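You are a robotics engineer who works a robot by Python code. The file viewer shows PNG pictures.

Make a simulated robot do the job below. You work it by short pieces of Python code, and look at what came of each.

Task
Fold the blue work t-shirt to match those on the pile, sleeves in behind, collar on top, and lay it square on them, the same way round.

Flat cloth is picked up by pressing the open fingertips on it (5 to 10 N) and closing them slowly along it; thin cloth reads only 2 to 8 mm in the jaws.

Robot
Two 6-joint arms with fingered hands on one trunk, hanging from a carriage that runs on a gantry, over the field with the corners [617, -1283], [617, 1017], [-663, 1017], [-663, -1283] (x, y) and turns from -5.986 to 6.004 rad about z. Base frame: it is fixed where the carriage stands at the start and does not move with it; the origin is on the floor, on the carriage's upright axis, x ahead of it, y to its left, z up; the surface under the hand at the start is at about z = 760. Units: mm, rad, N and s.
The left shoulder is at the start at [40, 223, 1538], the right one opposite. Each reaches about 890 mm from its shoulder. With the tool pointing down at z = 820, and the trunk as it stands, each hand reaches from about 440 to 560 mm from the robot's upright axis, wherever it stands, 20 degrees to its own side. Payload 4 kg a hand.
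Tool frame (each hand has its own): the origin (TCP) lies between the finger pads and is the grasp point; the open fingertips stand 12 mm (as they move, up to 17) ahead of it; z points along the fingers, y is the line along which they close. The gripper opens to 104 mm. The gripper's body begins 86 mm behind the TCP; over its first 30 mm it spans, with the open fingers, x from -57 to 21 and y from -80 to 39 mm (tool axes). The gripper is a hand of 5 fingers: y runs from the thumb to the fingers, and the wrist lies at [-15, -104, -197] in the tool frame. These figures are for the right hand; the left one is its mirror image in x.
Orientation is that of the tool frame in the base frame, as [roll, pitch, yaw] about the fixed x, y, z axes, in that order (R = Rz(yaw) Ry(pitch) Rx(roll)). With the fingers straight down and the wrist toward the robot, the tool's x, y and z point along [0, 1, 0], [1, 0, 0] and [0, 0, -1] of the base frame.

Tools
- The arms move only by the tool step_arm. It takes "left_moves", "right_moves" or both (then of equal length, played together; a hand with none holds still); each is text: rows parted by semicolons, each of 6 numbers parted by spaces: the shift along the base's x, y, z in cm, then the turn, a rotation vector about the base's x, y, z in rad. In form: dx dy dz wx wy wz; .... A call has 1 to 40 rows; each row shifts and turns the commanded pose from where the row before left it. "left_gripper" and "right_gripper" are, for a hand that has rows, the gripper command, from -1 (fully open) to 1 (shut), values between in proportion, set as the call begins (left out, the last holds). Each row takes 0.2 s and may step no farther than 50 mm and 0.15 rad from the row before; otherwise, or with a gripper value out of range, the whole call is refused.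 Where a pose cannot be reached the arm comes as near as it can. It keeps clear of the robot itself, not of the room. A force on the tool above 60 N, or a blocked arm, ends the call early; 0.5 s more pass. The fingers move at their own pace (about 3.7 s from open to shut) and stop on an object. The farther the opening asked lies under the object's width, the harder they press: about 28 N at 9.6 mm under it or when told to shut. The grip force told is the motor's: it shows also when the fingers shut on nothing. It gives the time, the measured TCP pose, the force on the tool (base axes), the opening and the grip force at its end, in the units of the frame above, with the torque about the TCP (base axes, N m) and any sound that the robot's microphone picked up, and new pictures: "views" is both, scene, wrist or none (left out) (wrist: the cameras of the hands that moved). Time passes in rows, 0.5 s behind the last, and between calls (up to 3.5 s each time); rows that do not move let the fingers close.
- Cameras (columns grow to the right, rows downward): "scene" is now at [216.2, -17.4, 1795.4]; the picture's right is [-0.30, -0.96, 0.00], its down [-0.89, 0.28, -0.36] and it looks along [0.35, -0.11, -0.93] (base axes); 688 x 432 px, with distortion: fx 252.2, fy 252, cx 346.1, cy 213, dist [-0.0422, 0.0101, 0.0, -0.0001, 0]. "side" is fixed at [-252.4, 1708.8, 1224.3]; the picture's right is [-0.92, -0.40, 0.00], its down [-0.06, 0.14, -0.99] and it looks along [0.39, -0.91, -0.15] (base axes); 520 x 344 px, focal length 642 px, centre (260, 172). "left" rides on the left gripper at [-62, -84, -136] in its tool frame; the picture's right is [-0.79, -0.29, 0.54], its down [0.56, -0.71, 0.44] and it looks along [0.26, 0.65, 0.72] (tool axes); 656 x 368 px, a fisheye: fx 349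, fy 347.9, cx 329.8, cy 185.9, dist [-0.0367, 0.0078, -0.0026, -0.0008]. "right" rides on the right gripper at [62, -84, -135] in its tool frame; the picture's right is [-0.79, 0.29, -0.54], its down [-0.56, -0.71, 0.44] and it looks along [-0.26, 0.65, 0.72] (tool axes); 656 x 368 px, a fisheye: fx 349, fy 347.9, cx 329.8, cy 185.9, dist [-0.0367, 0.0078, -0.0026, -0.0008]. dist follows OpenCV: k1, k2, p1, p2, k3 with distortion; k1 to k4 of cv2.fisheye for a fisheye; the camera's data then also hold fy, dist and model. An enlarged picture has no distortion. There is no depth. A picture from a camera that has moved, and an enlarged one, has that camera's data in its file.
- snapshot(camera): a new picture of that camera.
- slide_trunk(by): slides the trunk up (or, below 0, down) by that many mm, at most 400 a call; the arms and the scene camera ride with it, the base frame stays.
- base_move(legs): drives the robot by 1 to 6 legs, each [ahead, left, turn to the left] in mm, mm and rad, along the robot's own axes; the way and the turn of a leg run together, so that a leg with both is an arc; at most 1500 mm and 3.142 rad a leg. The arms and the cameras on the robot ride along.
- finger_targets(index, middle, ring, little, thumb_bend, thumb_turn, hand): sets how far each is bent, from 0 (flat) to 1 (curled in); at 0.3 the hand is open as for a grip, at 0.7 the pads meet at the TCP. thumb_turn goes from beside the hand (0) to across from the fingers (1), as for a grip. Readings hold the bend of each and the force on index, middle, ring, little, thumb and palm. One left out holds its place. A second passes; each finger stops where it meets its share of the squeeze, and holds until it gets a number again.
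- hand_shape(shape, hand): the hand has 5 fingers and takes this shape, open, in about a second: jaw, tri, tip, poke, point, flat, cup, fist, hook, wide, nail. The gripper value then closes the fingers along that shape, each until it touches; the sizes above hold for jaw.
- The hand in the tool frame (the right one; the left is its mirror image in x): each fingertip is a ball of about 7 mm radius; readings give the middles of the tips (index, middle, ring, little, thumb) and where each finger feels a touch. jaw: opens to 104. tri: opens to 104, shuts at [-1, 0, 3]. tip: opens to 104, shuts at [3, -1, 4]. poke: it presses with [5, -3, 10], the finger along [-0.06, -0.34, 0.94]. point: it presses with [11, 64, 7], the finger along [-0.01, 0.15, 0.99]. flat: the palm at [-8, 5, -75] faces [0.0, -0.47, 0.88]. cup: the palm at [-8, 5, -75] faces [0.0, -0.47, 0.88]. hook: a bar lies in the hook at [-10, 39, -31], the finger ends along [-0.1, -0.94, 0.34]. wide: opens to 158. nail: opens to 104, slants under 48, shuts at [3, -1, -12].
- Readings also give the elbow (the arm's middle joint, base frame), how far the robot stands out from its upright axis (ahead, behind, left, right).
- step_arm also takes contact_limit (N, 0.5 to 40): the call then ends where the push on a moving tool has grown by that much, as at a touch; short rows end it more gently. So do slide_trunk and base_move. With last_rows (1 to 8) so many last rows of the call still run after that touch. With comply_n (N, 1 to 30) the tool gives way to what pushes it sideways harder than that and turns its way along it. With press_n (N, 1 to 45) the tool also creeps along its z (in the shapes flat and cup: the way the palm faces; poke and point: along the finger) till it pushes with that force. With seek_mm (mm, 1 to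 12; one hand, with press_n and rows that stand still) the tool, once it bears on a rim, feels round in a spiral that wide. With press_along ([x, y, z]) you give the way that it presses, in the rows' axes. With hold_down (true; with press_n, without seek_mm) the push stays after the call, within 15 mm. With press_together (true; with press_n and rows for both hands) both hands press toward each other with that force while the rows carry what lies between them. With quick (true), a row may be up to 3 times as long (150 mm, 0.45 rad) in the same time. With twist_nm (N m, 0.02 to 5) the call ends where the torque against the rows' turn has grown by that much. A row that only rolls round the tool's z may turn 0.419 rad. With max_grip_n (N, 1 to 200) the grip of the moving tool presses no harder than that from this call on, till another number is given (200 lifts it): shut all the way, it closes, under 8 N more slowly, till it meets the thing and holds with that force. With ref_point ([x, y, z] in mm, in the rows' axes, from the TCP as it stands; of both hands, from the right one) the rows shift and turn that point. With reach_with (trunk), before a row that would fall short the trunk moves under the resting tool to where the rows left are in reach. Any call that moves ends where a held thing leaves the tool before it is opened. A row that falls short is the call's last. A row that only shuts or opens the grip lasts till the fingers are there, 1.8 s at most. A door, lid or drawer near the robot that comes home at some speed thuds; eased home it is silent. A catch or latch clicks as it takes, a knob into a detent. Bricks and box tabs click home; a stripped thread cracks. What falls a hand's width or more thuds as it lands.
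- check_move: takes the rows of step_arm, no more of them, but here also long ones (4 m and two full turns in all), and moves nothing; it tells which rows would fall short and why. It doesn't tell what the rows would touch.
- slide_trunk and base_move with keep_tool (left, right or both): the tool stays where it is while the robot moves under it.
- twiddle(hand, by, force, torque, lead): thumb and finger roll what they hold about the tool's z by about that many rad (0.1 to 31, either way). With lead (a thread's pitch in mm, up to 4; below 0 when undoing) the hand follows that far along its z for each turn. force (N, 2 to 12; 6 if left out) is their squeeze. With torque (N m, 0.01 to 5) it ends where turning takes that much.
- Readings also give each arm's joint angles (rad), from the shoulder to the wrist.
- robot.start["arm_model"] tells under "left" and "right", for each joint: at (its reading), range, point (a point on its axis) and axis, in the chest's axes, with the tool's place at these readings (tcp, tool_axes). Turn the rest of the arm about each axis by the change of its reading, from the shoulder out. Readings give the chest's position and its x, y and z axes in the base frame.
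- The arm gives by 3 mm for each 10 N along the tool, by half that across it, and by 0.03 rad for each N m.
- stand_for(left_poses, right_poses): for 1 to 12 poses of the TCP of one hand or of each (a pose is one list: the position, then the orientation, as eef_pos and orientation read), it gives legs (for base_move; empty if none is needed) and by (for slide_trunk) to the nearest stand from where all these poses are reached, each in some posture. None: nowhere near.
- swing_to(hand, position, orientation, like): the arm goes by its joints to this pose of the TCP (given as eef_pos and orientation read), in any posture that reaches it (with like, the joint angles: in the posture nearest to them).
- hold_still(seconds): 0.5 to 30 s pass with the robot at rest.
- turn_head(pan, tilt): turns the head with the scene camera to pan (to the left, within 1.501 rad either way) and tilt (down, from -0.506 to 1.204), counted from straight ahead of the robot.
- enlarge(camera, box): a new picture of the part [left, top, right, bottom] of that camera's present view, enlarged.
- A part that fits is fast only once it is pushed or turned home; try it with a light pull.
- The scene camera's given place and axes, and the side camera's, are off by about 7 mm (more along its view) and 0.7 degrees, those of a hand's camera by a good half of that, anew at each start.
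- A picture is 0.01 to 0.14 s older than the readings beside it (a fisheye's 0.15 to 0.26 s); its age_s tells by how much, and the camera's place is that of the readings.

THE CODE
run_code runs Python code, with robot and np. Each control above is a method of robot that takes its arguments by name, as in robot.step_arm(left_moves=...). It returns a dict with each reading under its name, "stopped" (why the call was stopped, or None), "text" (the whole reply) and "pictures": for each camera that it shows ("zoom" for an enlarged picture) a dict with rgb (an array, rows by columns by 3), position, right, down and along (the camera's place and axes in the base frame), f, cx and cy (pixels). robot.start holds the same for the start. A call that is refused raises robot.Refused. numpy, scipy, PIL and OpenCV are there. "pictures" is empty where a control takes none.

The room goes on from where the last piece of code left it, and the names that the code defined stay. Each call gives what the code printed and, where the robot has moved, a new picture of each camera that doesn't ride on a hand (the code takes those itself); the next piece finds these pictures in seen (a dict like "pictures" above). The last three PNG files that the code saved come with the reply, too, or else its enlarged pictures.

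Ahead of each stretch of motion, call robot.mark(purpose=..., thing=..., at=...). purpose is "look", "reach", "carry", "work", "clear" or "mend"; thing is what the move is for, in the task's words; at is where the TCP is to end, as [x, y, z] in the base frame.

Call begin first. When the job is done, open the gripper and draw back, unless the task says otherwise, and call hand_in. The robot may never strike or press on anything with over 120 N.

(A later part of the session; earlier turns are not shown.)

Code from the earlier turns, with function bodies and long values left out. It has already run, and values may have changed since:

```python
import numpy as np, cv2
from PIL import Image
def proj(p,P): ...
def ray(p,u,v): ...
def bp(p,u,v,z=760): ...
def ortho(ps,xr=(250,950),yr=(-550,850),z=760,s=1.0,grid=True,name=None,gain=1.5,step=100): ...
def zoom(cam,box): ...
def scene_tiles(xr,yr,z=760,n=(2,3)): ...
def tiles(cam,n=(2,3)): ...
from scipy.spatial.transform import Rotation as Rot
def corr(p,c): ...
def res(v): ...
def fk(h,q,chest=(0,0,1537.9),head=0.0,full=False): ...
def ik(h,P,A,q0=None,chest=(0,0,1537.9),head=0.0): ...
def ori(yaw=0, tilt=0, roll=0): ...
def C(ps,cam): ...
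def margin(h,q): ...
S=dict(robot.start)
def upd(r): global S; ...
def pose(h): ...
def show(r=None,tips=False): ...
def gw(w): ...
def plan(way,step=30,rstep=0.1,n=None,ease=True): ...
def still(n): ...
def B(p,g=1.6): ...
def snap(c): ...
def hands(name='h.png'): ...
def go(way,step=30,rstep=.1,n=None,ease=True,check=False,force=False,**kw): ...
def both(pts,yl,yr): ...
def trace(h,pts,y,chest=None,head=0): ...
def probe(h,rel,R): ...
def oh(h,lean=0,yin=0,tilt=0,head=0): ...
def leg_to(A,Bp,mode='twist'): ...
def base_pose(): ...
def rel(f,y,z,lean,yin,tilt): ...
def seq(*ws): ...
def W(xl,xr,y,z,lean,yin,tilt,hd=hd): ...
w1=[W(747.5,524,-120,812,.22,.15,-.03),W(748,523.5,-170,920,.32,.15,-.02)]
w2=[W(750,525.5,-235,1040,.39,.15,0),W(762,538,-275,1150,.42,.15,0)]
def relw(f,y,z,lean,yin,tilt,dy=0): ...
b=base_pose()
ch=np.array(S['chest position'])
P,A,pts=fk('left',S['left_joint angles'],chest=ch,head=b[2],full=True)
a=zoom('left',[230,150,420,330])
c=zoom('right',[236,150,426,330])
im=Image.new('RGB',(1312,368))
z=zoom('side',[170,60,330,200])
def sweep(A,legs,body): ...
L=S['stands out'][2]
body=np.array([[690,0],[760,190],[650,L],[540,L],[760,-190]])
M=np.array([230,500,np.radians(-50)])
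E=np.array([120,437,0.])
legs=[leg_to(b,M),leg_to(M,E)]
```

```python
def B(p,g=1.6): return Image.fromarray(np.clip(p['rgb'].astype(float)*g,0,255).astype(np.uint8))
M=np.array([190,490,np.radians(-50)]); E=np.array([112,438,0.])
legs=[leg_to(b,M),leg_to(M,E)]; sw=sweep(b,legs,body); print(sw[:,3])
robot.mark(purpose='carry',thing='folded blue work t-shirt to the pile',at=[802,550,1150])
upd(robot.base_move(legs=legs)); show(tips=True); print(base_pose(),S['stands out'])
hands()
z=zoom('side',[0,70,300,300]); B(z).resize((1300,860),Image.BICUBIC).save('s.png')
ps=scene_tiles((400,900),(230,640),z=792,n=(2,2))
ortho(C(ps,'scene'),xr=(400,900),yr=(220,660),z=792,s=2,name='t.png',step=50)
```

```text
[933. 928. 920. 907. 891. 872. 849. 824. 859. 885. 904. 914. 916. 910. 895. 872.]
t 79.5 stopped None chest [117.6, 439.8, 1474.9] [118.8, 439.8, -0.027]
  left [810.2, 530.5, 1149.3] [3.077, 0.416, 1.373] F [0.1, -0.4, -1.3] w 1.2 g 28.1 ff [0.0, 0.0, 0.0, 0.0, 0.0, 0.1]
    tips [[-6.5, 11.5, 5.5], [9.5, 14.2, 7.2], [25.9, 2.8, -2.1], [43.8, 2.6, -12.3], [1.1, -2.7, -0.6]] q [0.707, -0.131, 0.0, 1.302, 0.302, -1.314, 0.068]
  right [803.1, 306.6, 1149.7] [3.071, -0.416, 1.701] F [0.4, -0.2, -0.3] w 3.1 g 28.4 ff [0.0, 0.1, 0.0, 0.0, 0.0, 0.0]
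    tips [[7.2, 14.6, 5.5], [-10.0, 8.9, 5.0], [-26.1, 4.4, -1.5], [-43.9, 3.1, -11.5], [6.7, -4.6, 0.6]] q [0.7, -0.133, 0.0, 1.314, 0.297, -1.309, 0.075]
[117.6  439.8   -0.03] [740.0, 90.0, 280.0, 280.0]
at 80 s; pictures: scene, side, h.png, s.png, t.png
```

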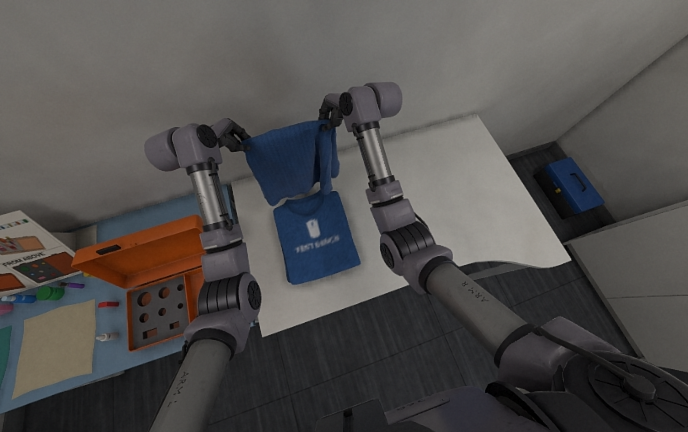

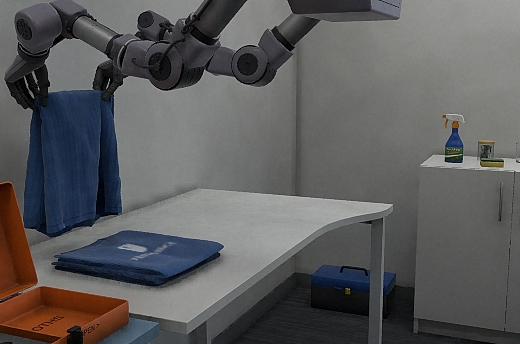

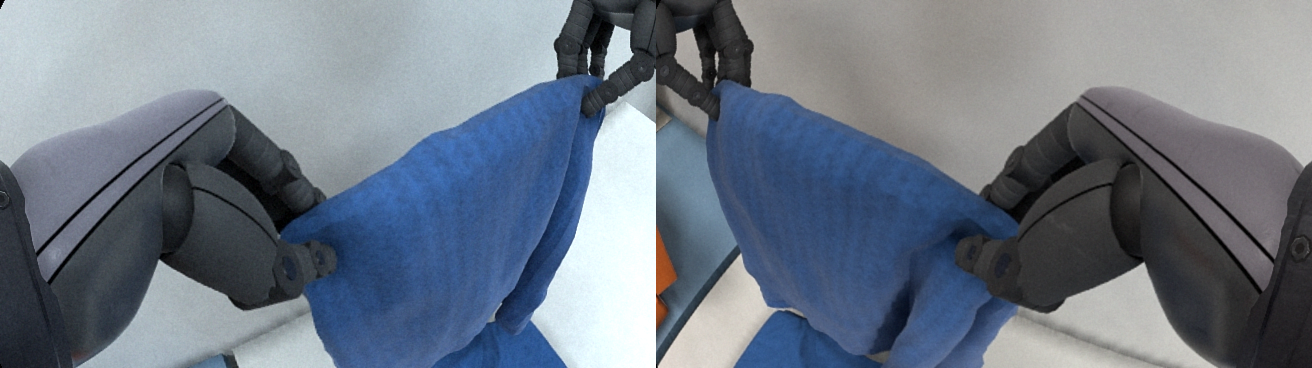

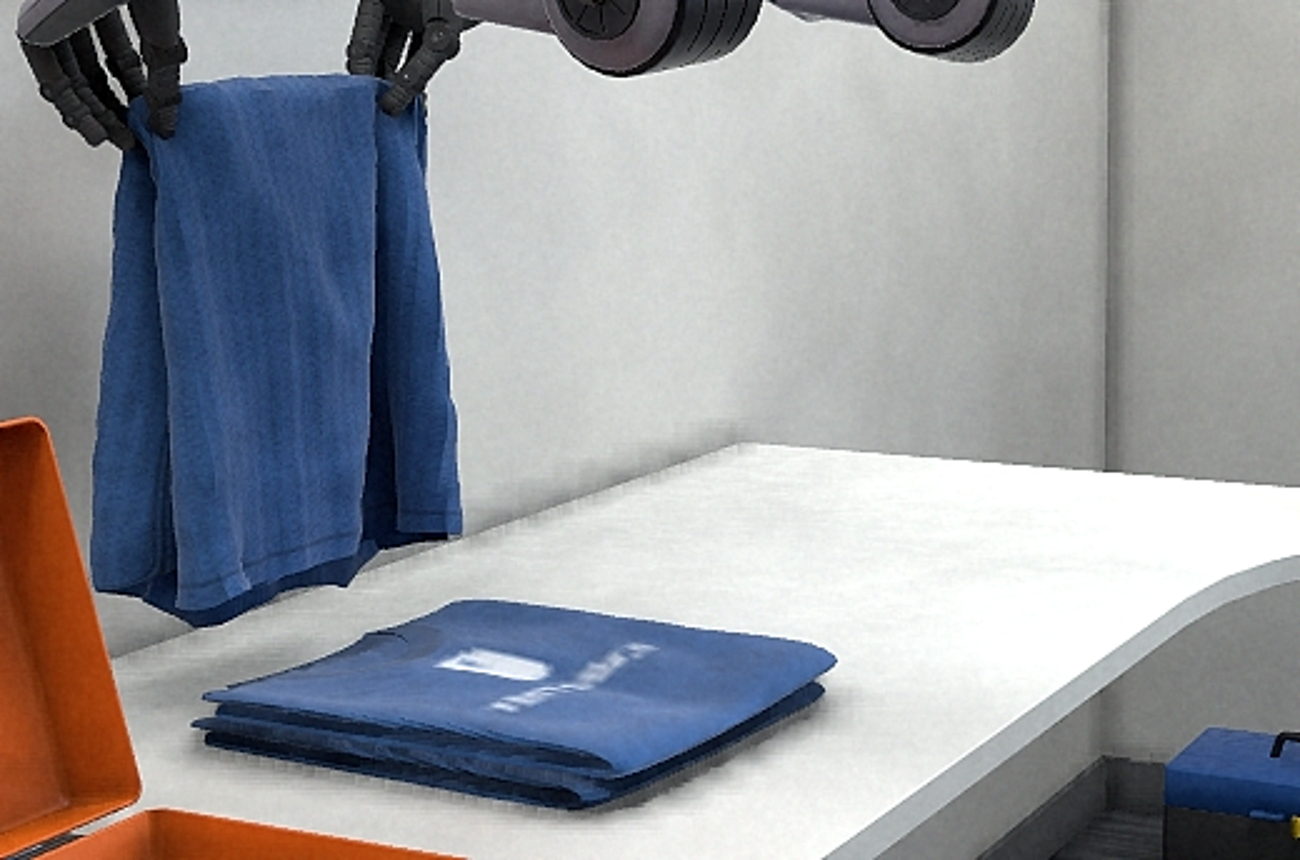

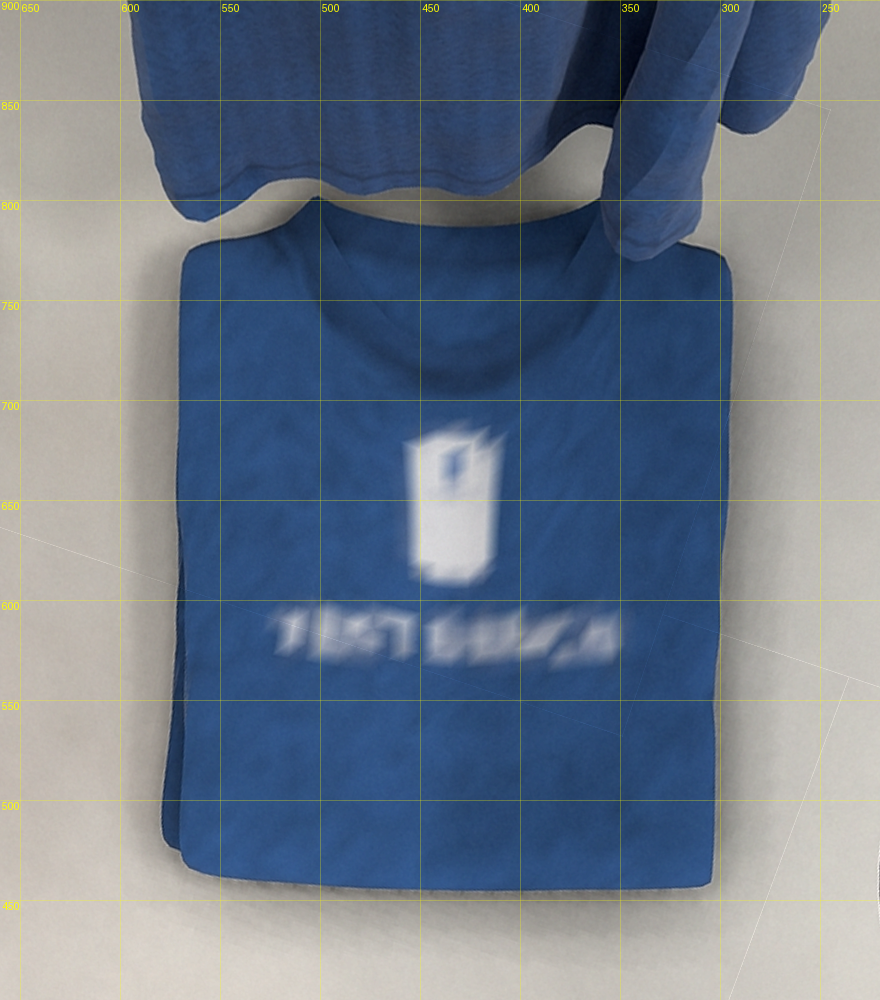

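```python
def PW(x,y,z,lean=.42,tilt=0,hd=-.012,half=112.5,yin=.15):
    u=np.array([-np.sin(hd),np.cos(hd),0])
    return {h:(np.array([x,y,z])+s*half*u,oh(h,lean,yin,tilt,hd)) for h,s in(('left',1),('right',-1))}
p1=[PW(824,413,1118,hd=-.02),PW(824,412,1092),PW(770,426,1066),PW(708,435,1025,tilt=-.03)]
p2=[PW(618,436,945,tilt=-.1),PW(548,436,872,tilt=-.18),PW(514,436,842,.4,-.23),PW(486,436,830,.4,-.25)]
go(seq(*p1,*p2),step=25,check=True)
robot.mark(purpose='carry',thing='lay the folded blue work t-shirt on the pile',at=[488,548,830])
go(seq(*p1),step=15); show(tips=True)
hands()
z=zoom('side',[10,110,260,300]); B(z).resize((1300,860),Image.BICUBIC).save('s.png')
z=zoom('scene',[230,130,390,295]); B(z).resize((1300,818),Image.BICUBIC).save('t.png')
```

```text
every row is in reach
left fingertips at the last pose, as now bent (base frame): [[499.0, 539.0, 832.0], [504.0, 554.0, 824.0], [494.0, 573.0, 823.0], [495.0, 593.0, 825.0], [485.0, 549.0, 829.0]]
right fingertips at the last pose, as now bent (base frame): [[499.0, 332.0, 832.0], [496.0, 316.0, 824.0], [492.0, 299.0, 822.0], [492.0, 278.0, 825.0], [480.0, 329.0, 831.0]]
t 84.6 stopped None chest [117.5, 439.7, 1474.9] [118.8, 439.7, -0.027]
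  left [709.5, 546.8, 1025.1] [3.05, 0.419, 1.392] F [0.2, -0.5, -1.0] w 1.2 g 28.5 ff [0.0, 0.1, 0.1, 0.0, 0.0, 0.1]
    tips [[-6.5, 11.5, 5.5], [9.5, 14.2, 7.2], [25.9, 2.8, -2.1], [43.8, 2.6, -12.3], [1.1, -2.7, -0.6]] q [0.297, -0.127, 0.0, 1.56, 0.321, -1.155, -0.014]
  right [706.2, 323.3, 1025.2] [3.044, -0.419, 1.722] F [0.3, 0.1, 0.2] w 3.1 g 28.3 ff [0.1, 0.0, 0.0, 0.0, 0.0, 0.1]
    tips [[7.2, 14.6, 5.5], [-10.0, 8.9, 5.0], [-26.1, 4.4, -1.5], [-43.9, 3.1, -11.5], [6.7, -4.6, 0.6]] q [0.314, -0.182, 0.0, 1.527, 0.29, -1.147, -0.047]
at 86 s; pictures: scene, side, h.png, s.png, t.png
```

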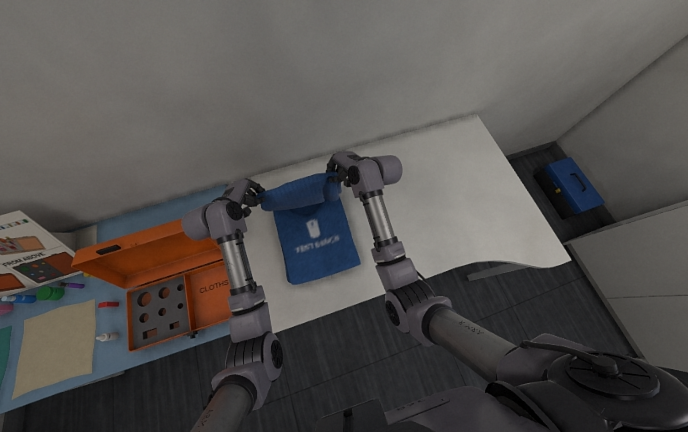

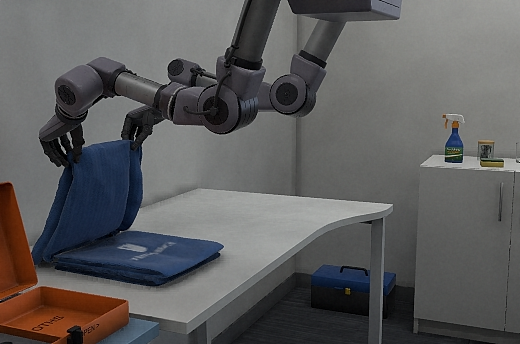

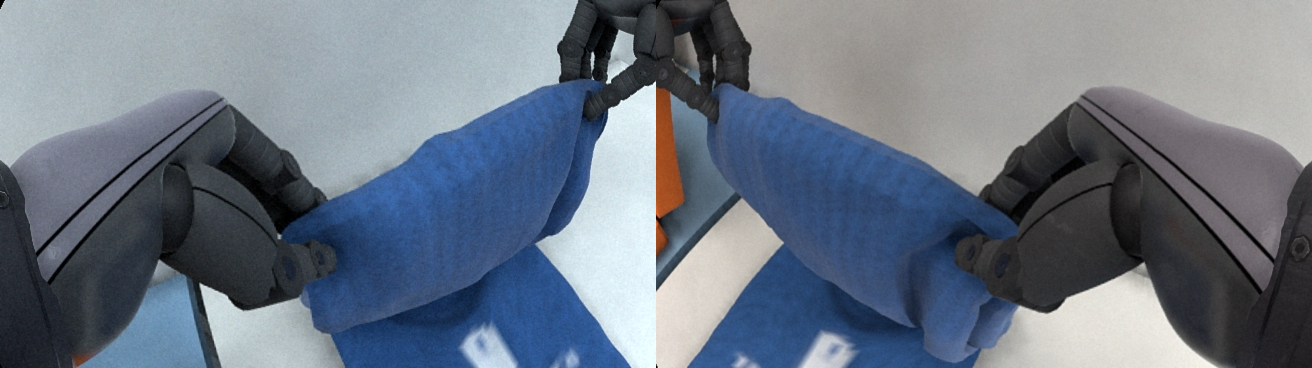

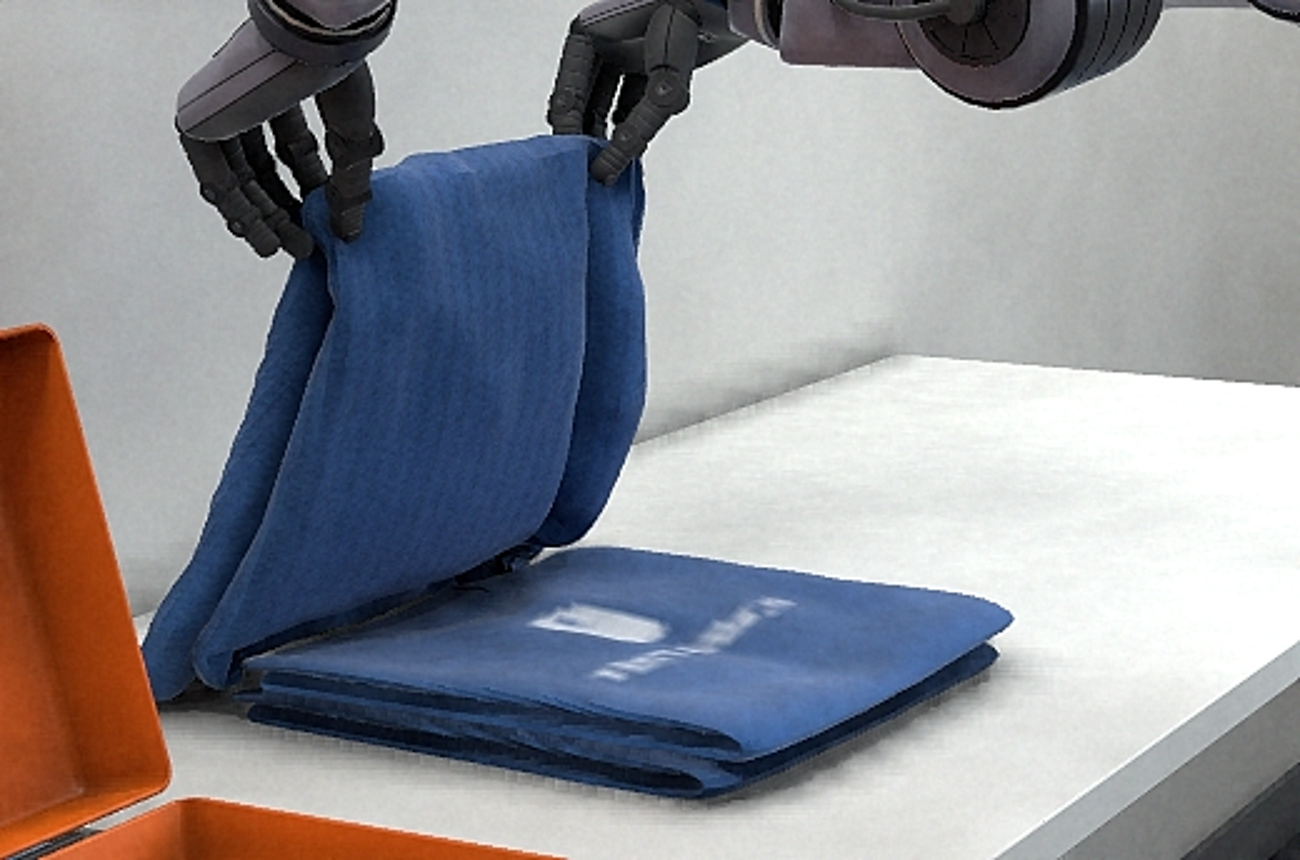

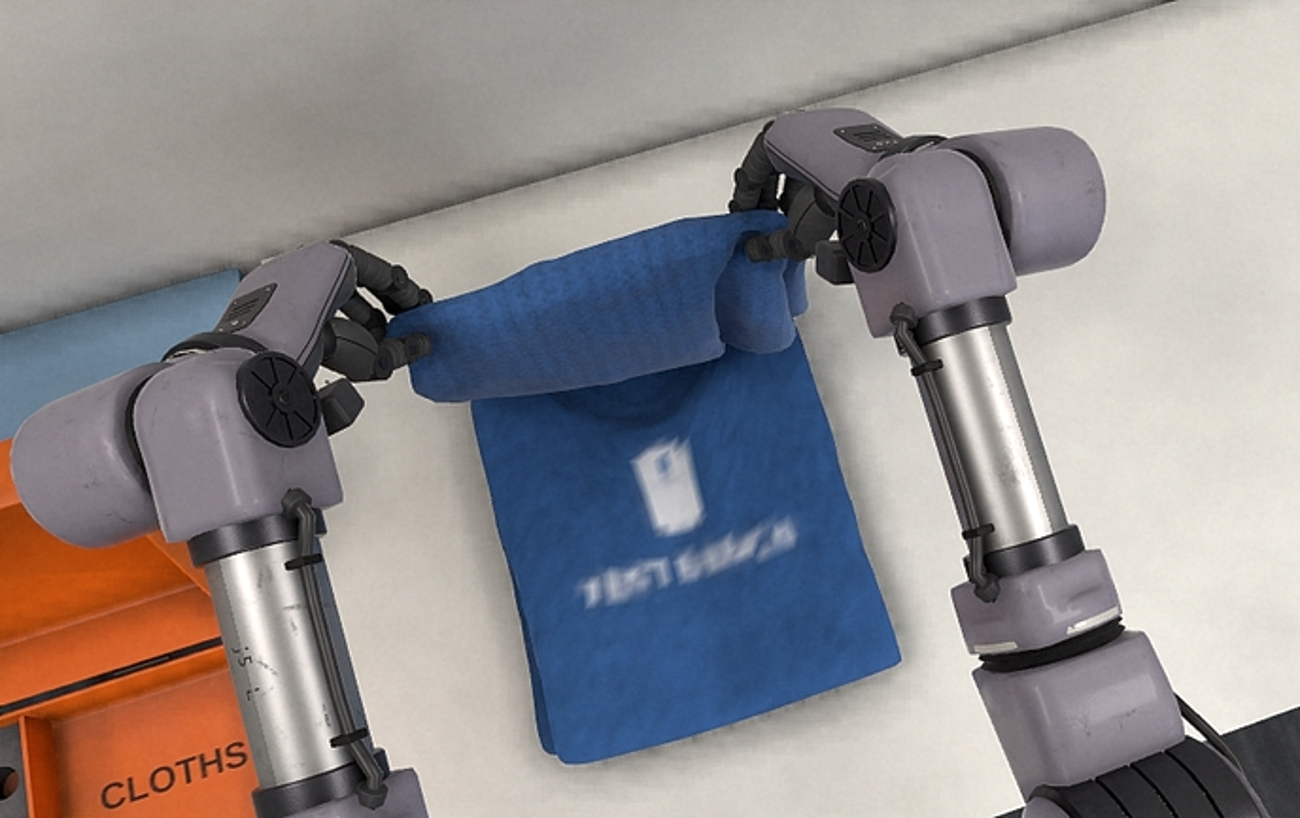

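```python
z=zoom('side',[22,225,100,280]); B(z,2.6).resize((1300,860),Image.BICUBIC).save('s.png')
z=zoom('side',[70,195,150,255]); B(z,2.6).resize((1300,860),Image.BICUBIC).save('s2.png')
a=zoom('left',[290,200,620,368]); c=zoom('right',[80,200,400,368])
im=Image.new('RGB',(1312,368)); im.paste(B(a,2),(0,0)); im.paste(B(c,2),(656,0)); im.save('h.png')
```

```text
at 86 s; pictures: s.png, s2.png, h.png
```

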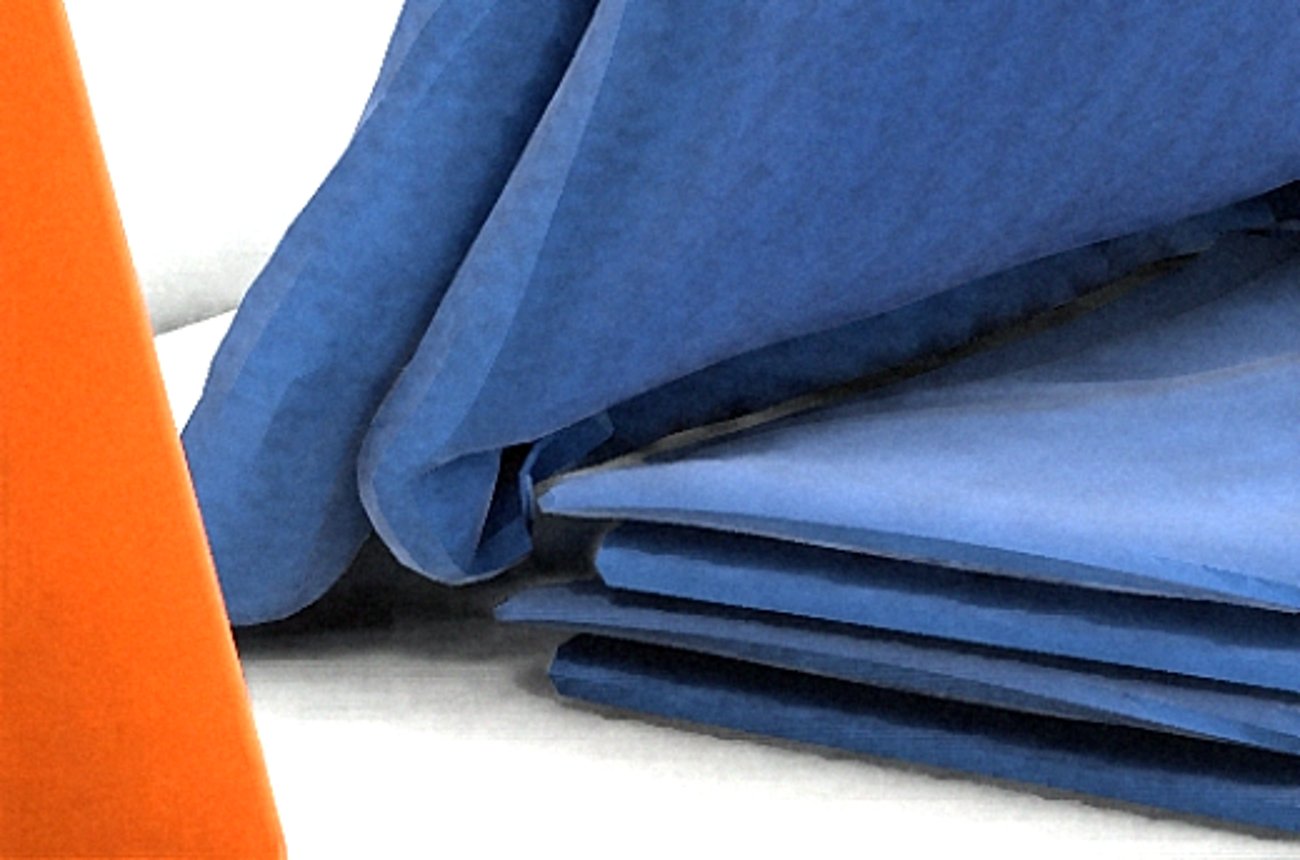

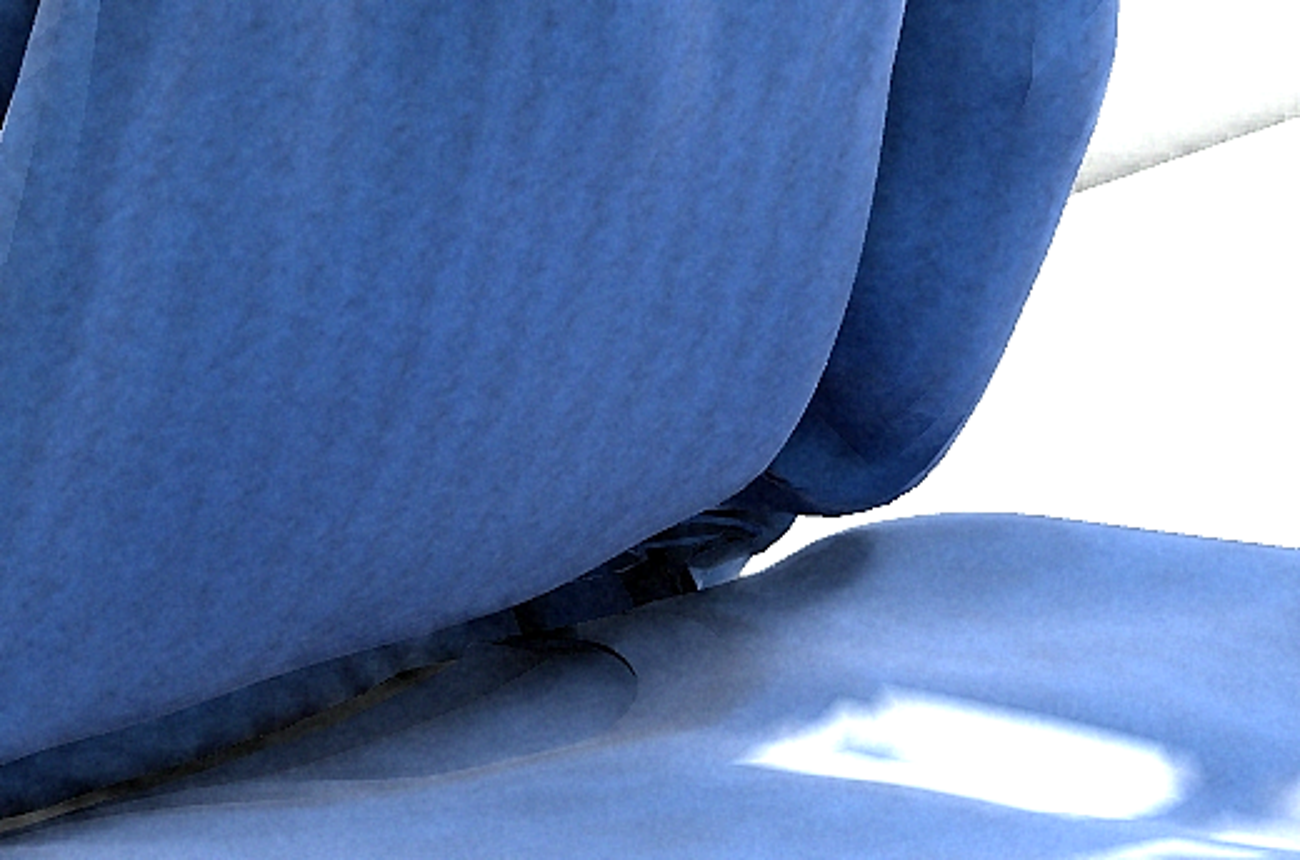

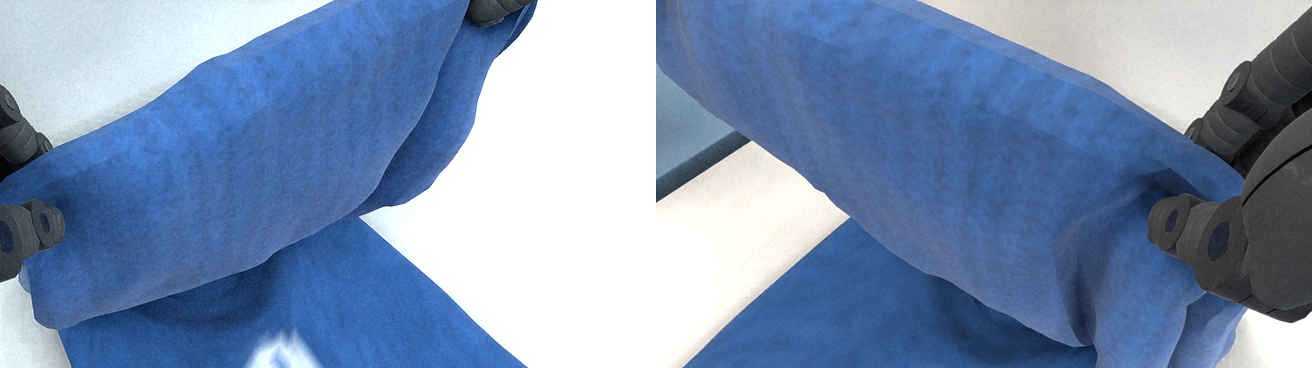

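```python
go(seq(PW(660,436,988,.43,-.06),PW(606,436,940,.43,-.11)),step=14); show(tips=True)
hands()
z=zoom('side',[10,150,240,300]); B(z).resize((1300,860),Image.BICUBIC).save('s.png')
z=zoom('scene',[240,160,380,295]); B(z).resize((1300,818),Image.BICUBIC).save('t.png')
```

```text
t 89.3 stopped None chest [117.7, 439.7, 1474.9] [118.8, 439.7, -0.027]
  left [607.7, 549.1, 939.9] [2.961, 0.425, 1.4] F [0.6, -0.9, -0.5] w 1.2 g 28.2 ff [0.0, 0.0, 0.1, 0.0, 0.1, 0.0]
    tips [[-6.5, 11.5, 5.5], [9.5, 14.2, 7.2], [25.9, 2.8, -2.1], [43.8, 2.6, -12.3], [1.1, -2.7, -0.6]] q [-0.059, -0.145, 0.0, 1.702, 0.389, -0.881, -0.15]
  right [605.1, 323.0, 940.1] [2.964, -0.42, 1.724] F [0.7, 0.4, 0.4] w 3.1 g 27.8 ff [0.0, 0.1, 0.0, 0.0, 0.1, 0.0]
    tips [[7.2, 14.6, 5.5], [-10.0, 8.9, 5.0], [-26.1, 4.4, -1.5], [-43.9, 3.1, -11.5], [6.7, -4.6, 0.6]] q [-0.033, -0.192, 0.0, 1.674, 0.37, -0.902, -0.199]
at 90 s; pictures: scene, side, h.png, s.png, t.png
```

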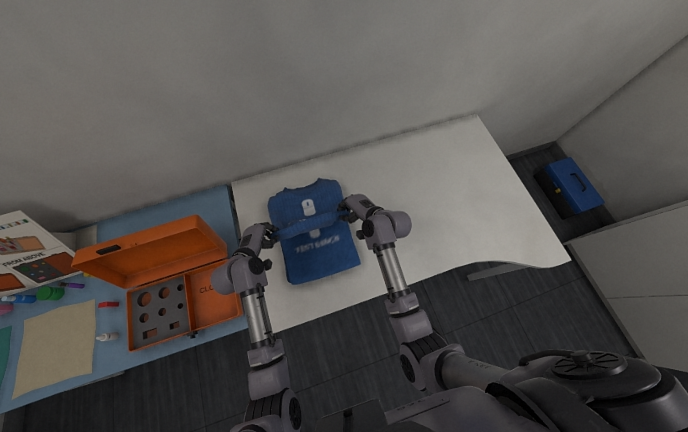

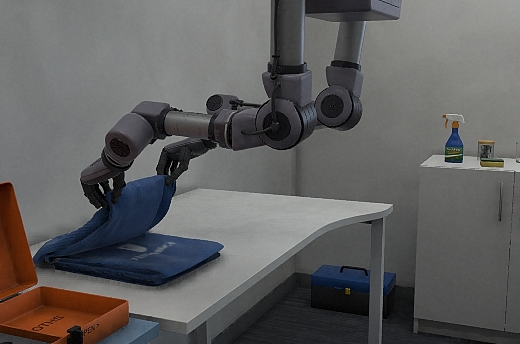

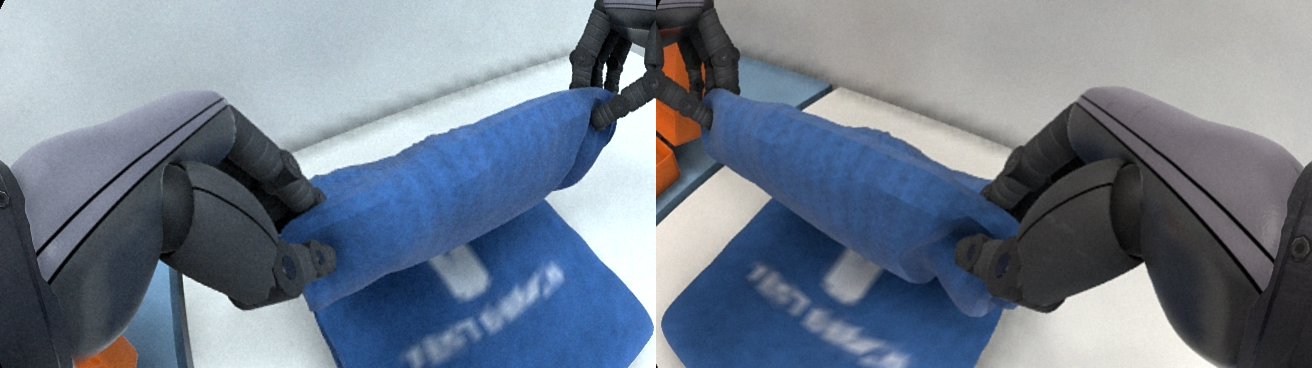

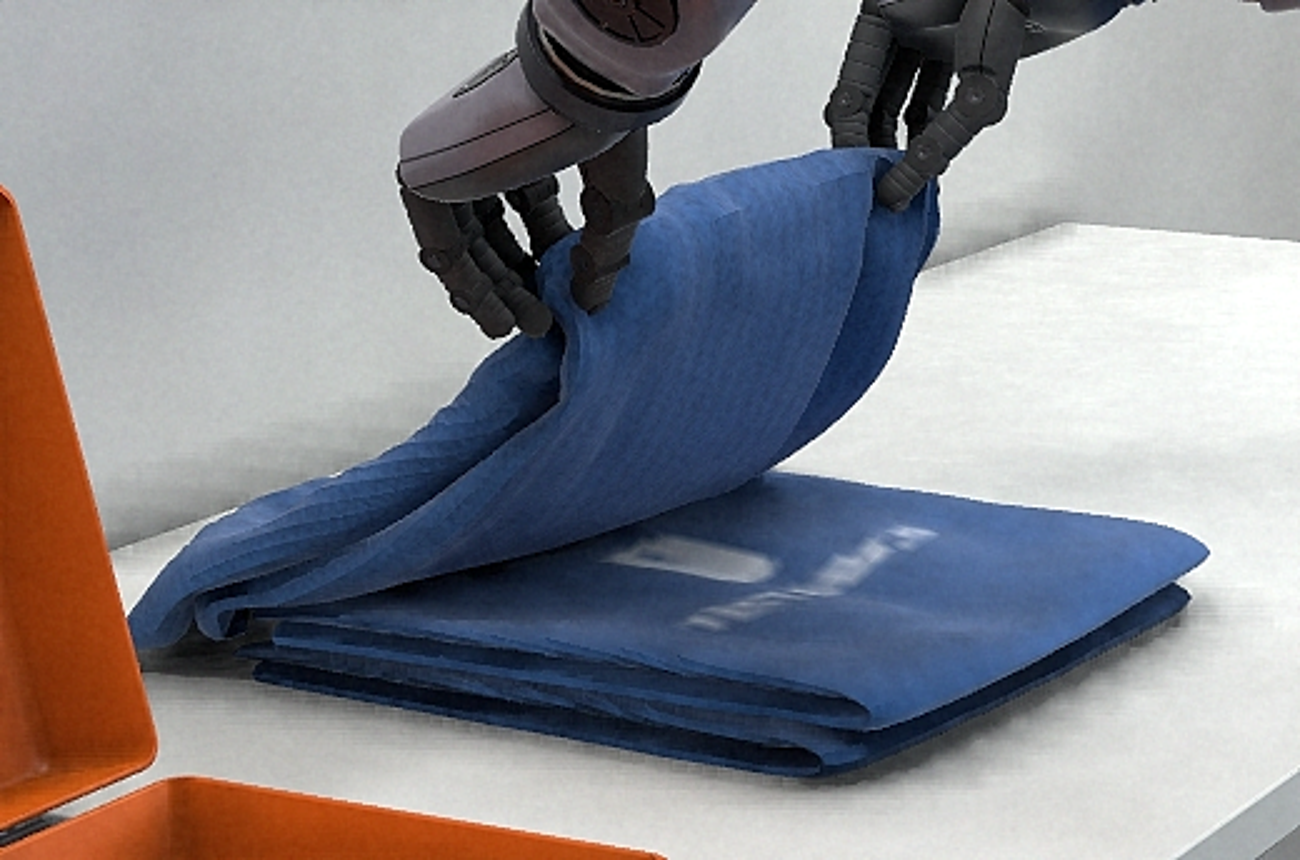

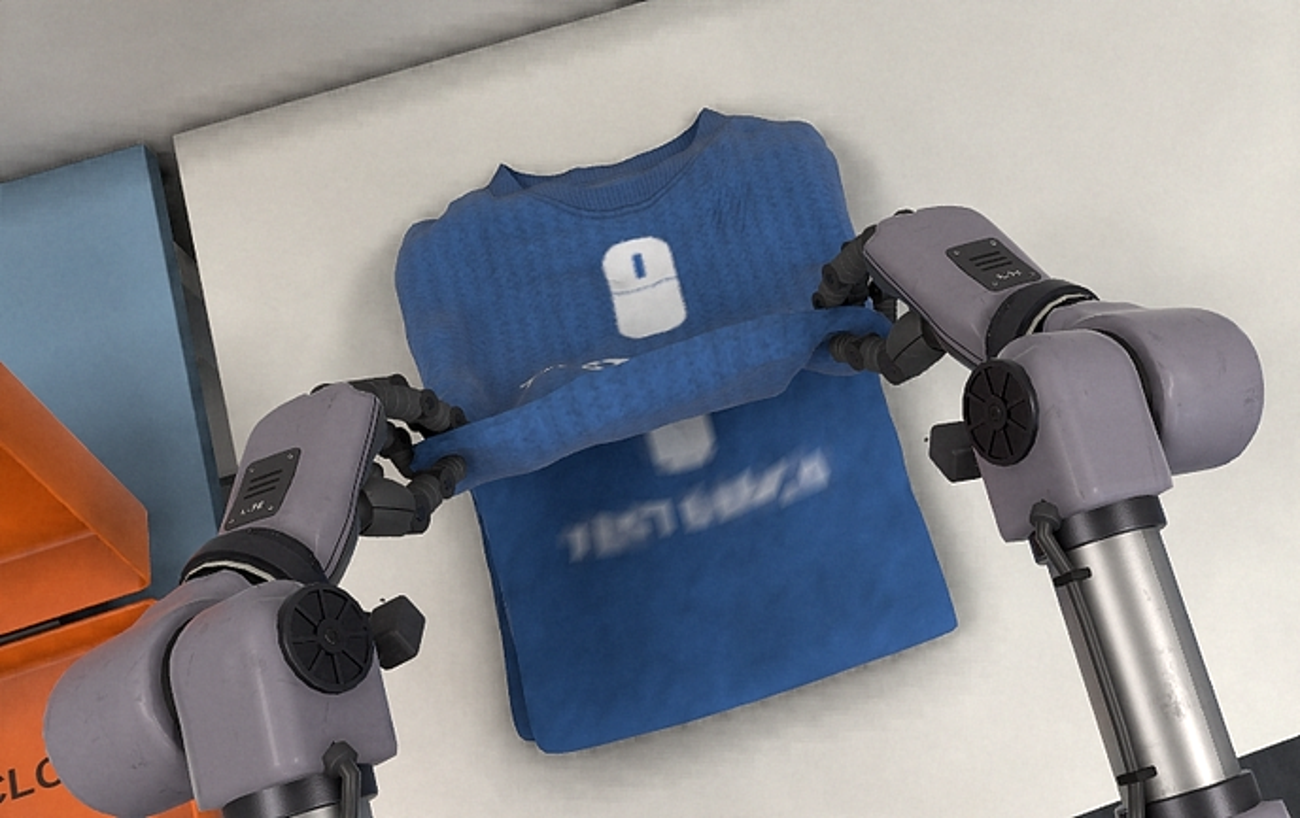

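```python
go(seq(PW(548,436,882,.43,-.18),PW(505,436,845,.42,-.24)),step=14); show(tips=True)
hands()
z=zoom('side',[15,185,245,305]); B(z).resize((1300,860),Image.BICUBIC).save('s.png')
ps=scene_tiles((400,900),(230,640),z=805,n=(2,2))
ortho(C(ps,'scene'),xr=(400,900),yr=(220,660),z=805,s=2,name='t.png',step=50)
```

```text
t 96.8 stopped None chest [117.8, 439.7, 1474.9] [118.8, 439.7, -0.027]
  left [506.5, 548.9, 844.9] [2.835, 0.408, 1.39] F [0.5, -0.5, -0.5] w 1.1 g 28.4 ff [0.1, 0.0, 0.0, 0.1, 0.0, 0.1]
    tips [[-6.5, 11.5, 5.5], [9.5, 14.2, 7.2], [25.9, 2.8, -2.1], [43.8, 2.6, -12.3], [1.1, -2.7, -0.6]] q [-0.314, -0.122, 0.0, 1.611, 0.74, -0.485, -0.552]
  right [504.0, 322.8, 844.4] [2.832, -0.415, 1.723] F [1.4, 1.5, 0.6] w 3.0 g 28.0 ff [0.1, 0.0, 0.0, 0.0, 0.0, 0.0]
    tips [[7.4, 15.2, 5.5], [-10.0, 8.9, 5.0], [-26.1, 4.4, -1.5], [-43.9, 3.1, -11.5], [6.4, -3.4, -0.3]] q [-0.293, -0.143, 0.0, 1.592, 0.752, -0.51, -0.592]
at 98 s; pictures: scene, side, h.png, s.png, t.png
```

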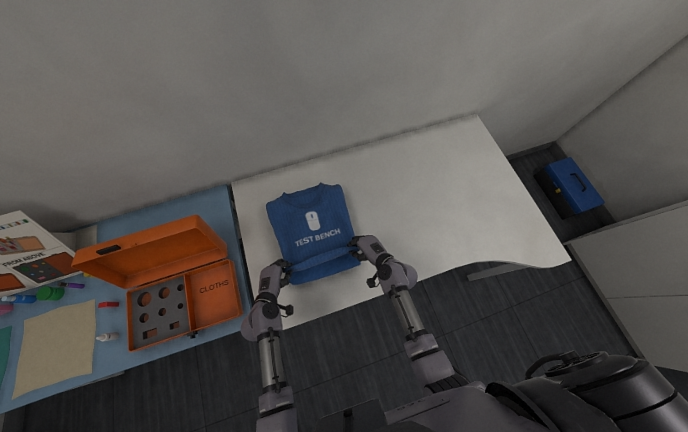

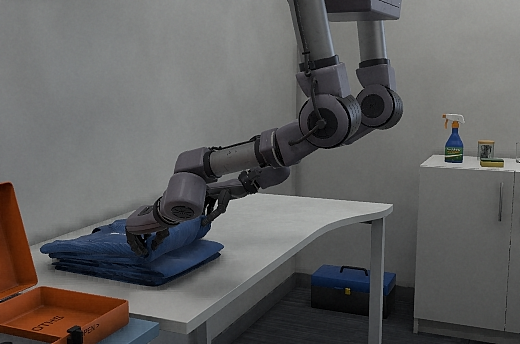

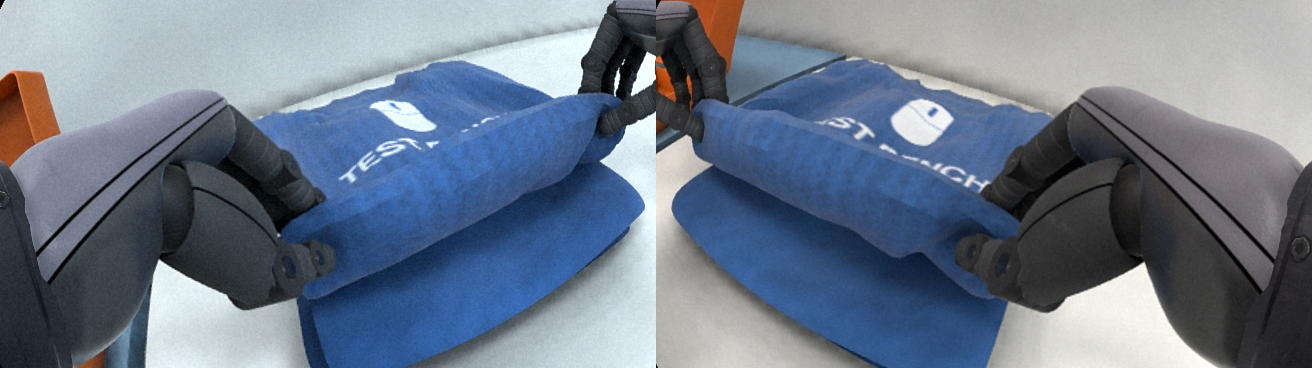

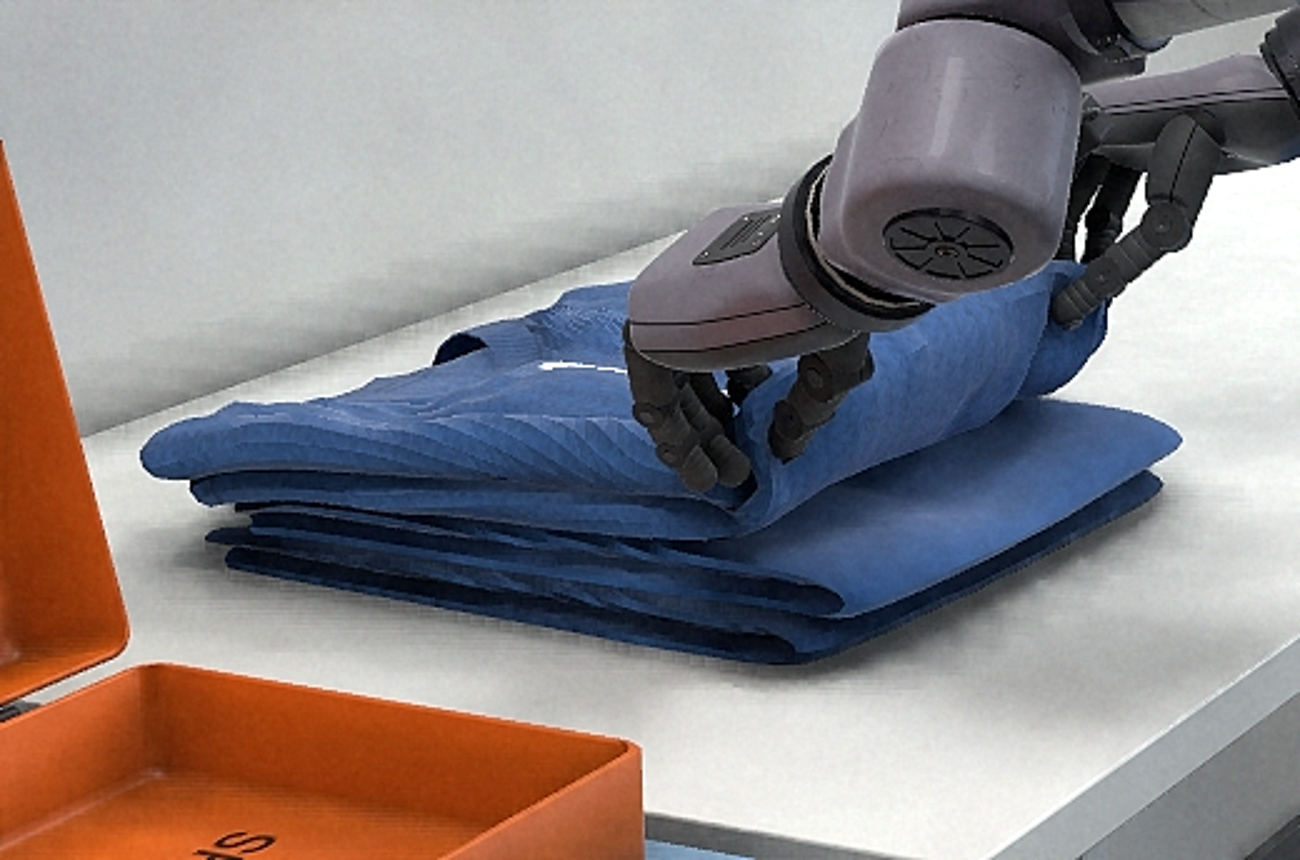

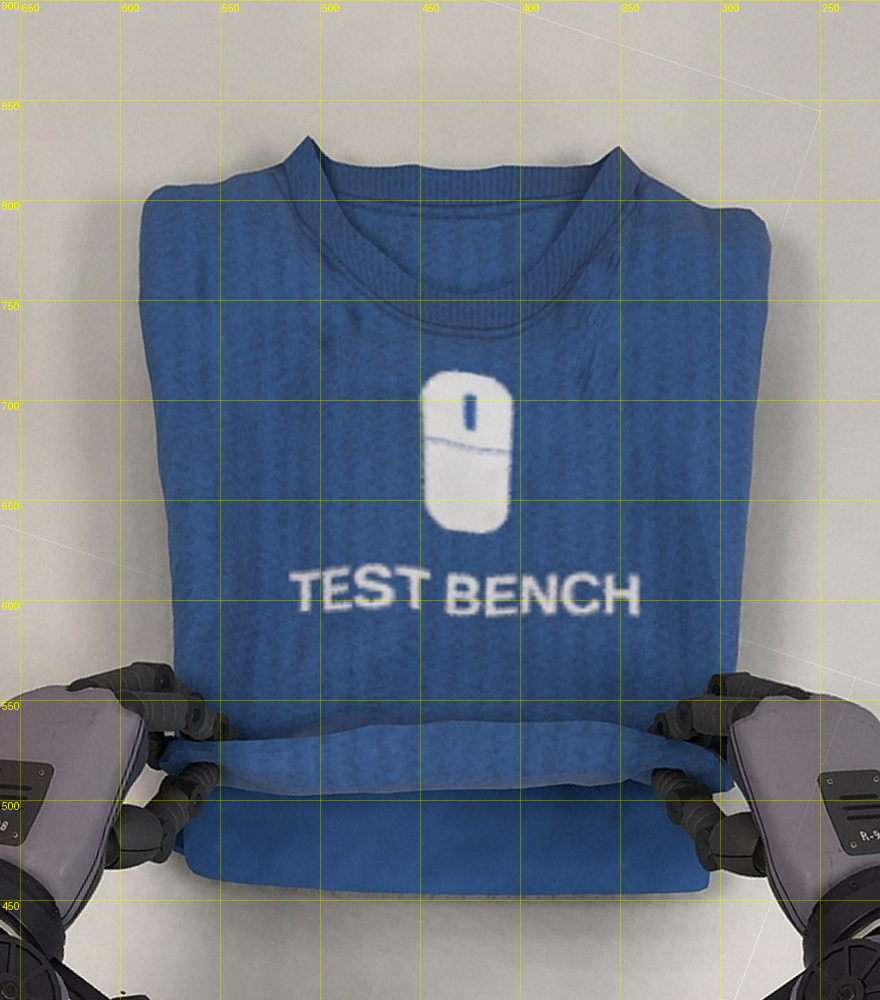

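```python
robot.mark(purpose='carry',thing='lay the folded blue work t-shirt square on the pile',at=[481,550,829])
go(seq(PW(480,437,829,.40,-.3)),n=5); show(tips=True)
hands()
z=zoom('side',[15,185,245,305]); B(z).resize((1300,860),Image.BICUBIC).save('s.png')
ps=scene_tiles((400,900),(230,640),z=815,n=(2,2))
ortho(C(ps,'scene'),xr=(400,900),yr=(220,660),z=815,s=2,name='t.png',step=50)
```

```text
t 99.2 stopped None chest [117.7, 439.8, 1474.9] [118.8, 439.7, -0.027]
  left [481.1, 549.4, 829.1] [2.781, 0.398, 1.399] F [0.7, -0.3, -0.2] w 1.1 g 28.3 ff [0.1, 0.0, 0.0, 0.1, 0.0, 0.0]
    tips [[-6.5, 11.5, 5.5], [9.5, 14.2, 7.2], [25.9, 2.8, -2.1], [43.8, 2.6, -12.3], [1.1, -2.7, -0.6]] q [-0.374, -0.106, 0.0, 1.592, 0.953, -0.384, -0.759]
  right [478.3, 324.4, 829.2] [2.782, -0.4, 1.72] F [0.9, 0.7, 0.4] w 3.0 g 28.0 ff [0.0, 0.0, 0.0, 0.1, 0.1, 0.1]
    tips [[7.4, 15.2, 5.5], [-10.0, 8.9, 5.0], [-26.1, 4.4, -1.5], [-43.9, 3.1, -11.5], [6.4, -3.4, -0.3]] q [-0.353, -0.131, 0.0, 1.578, 0.939, -0.419, -0.784]
at 100 s; pictures: scene, side, h.png, s.png, t.png
```

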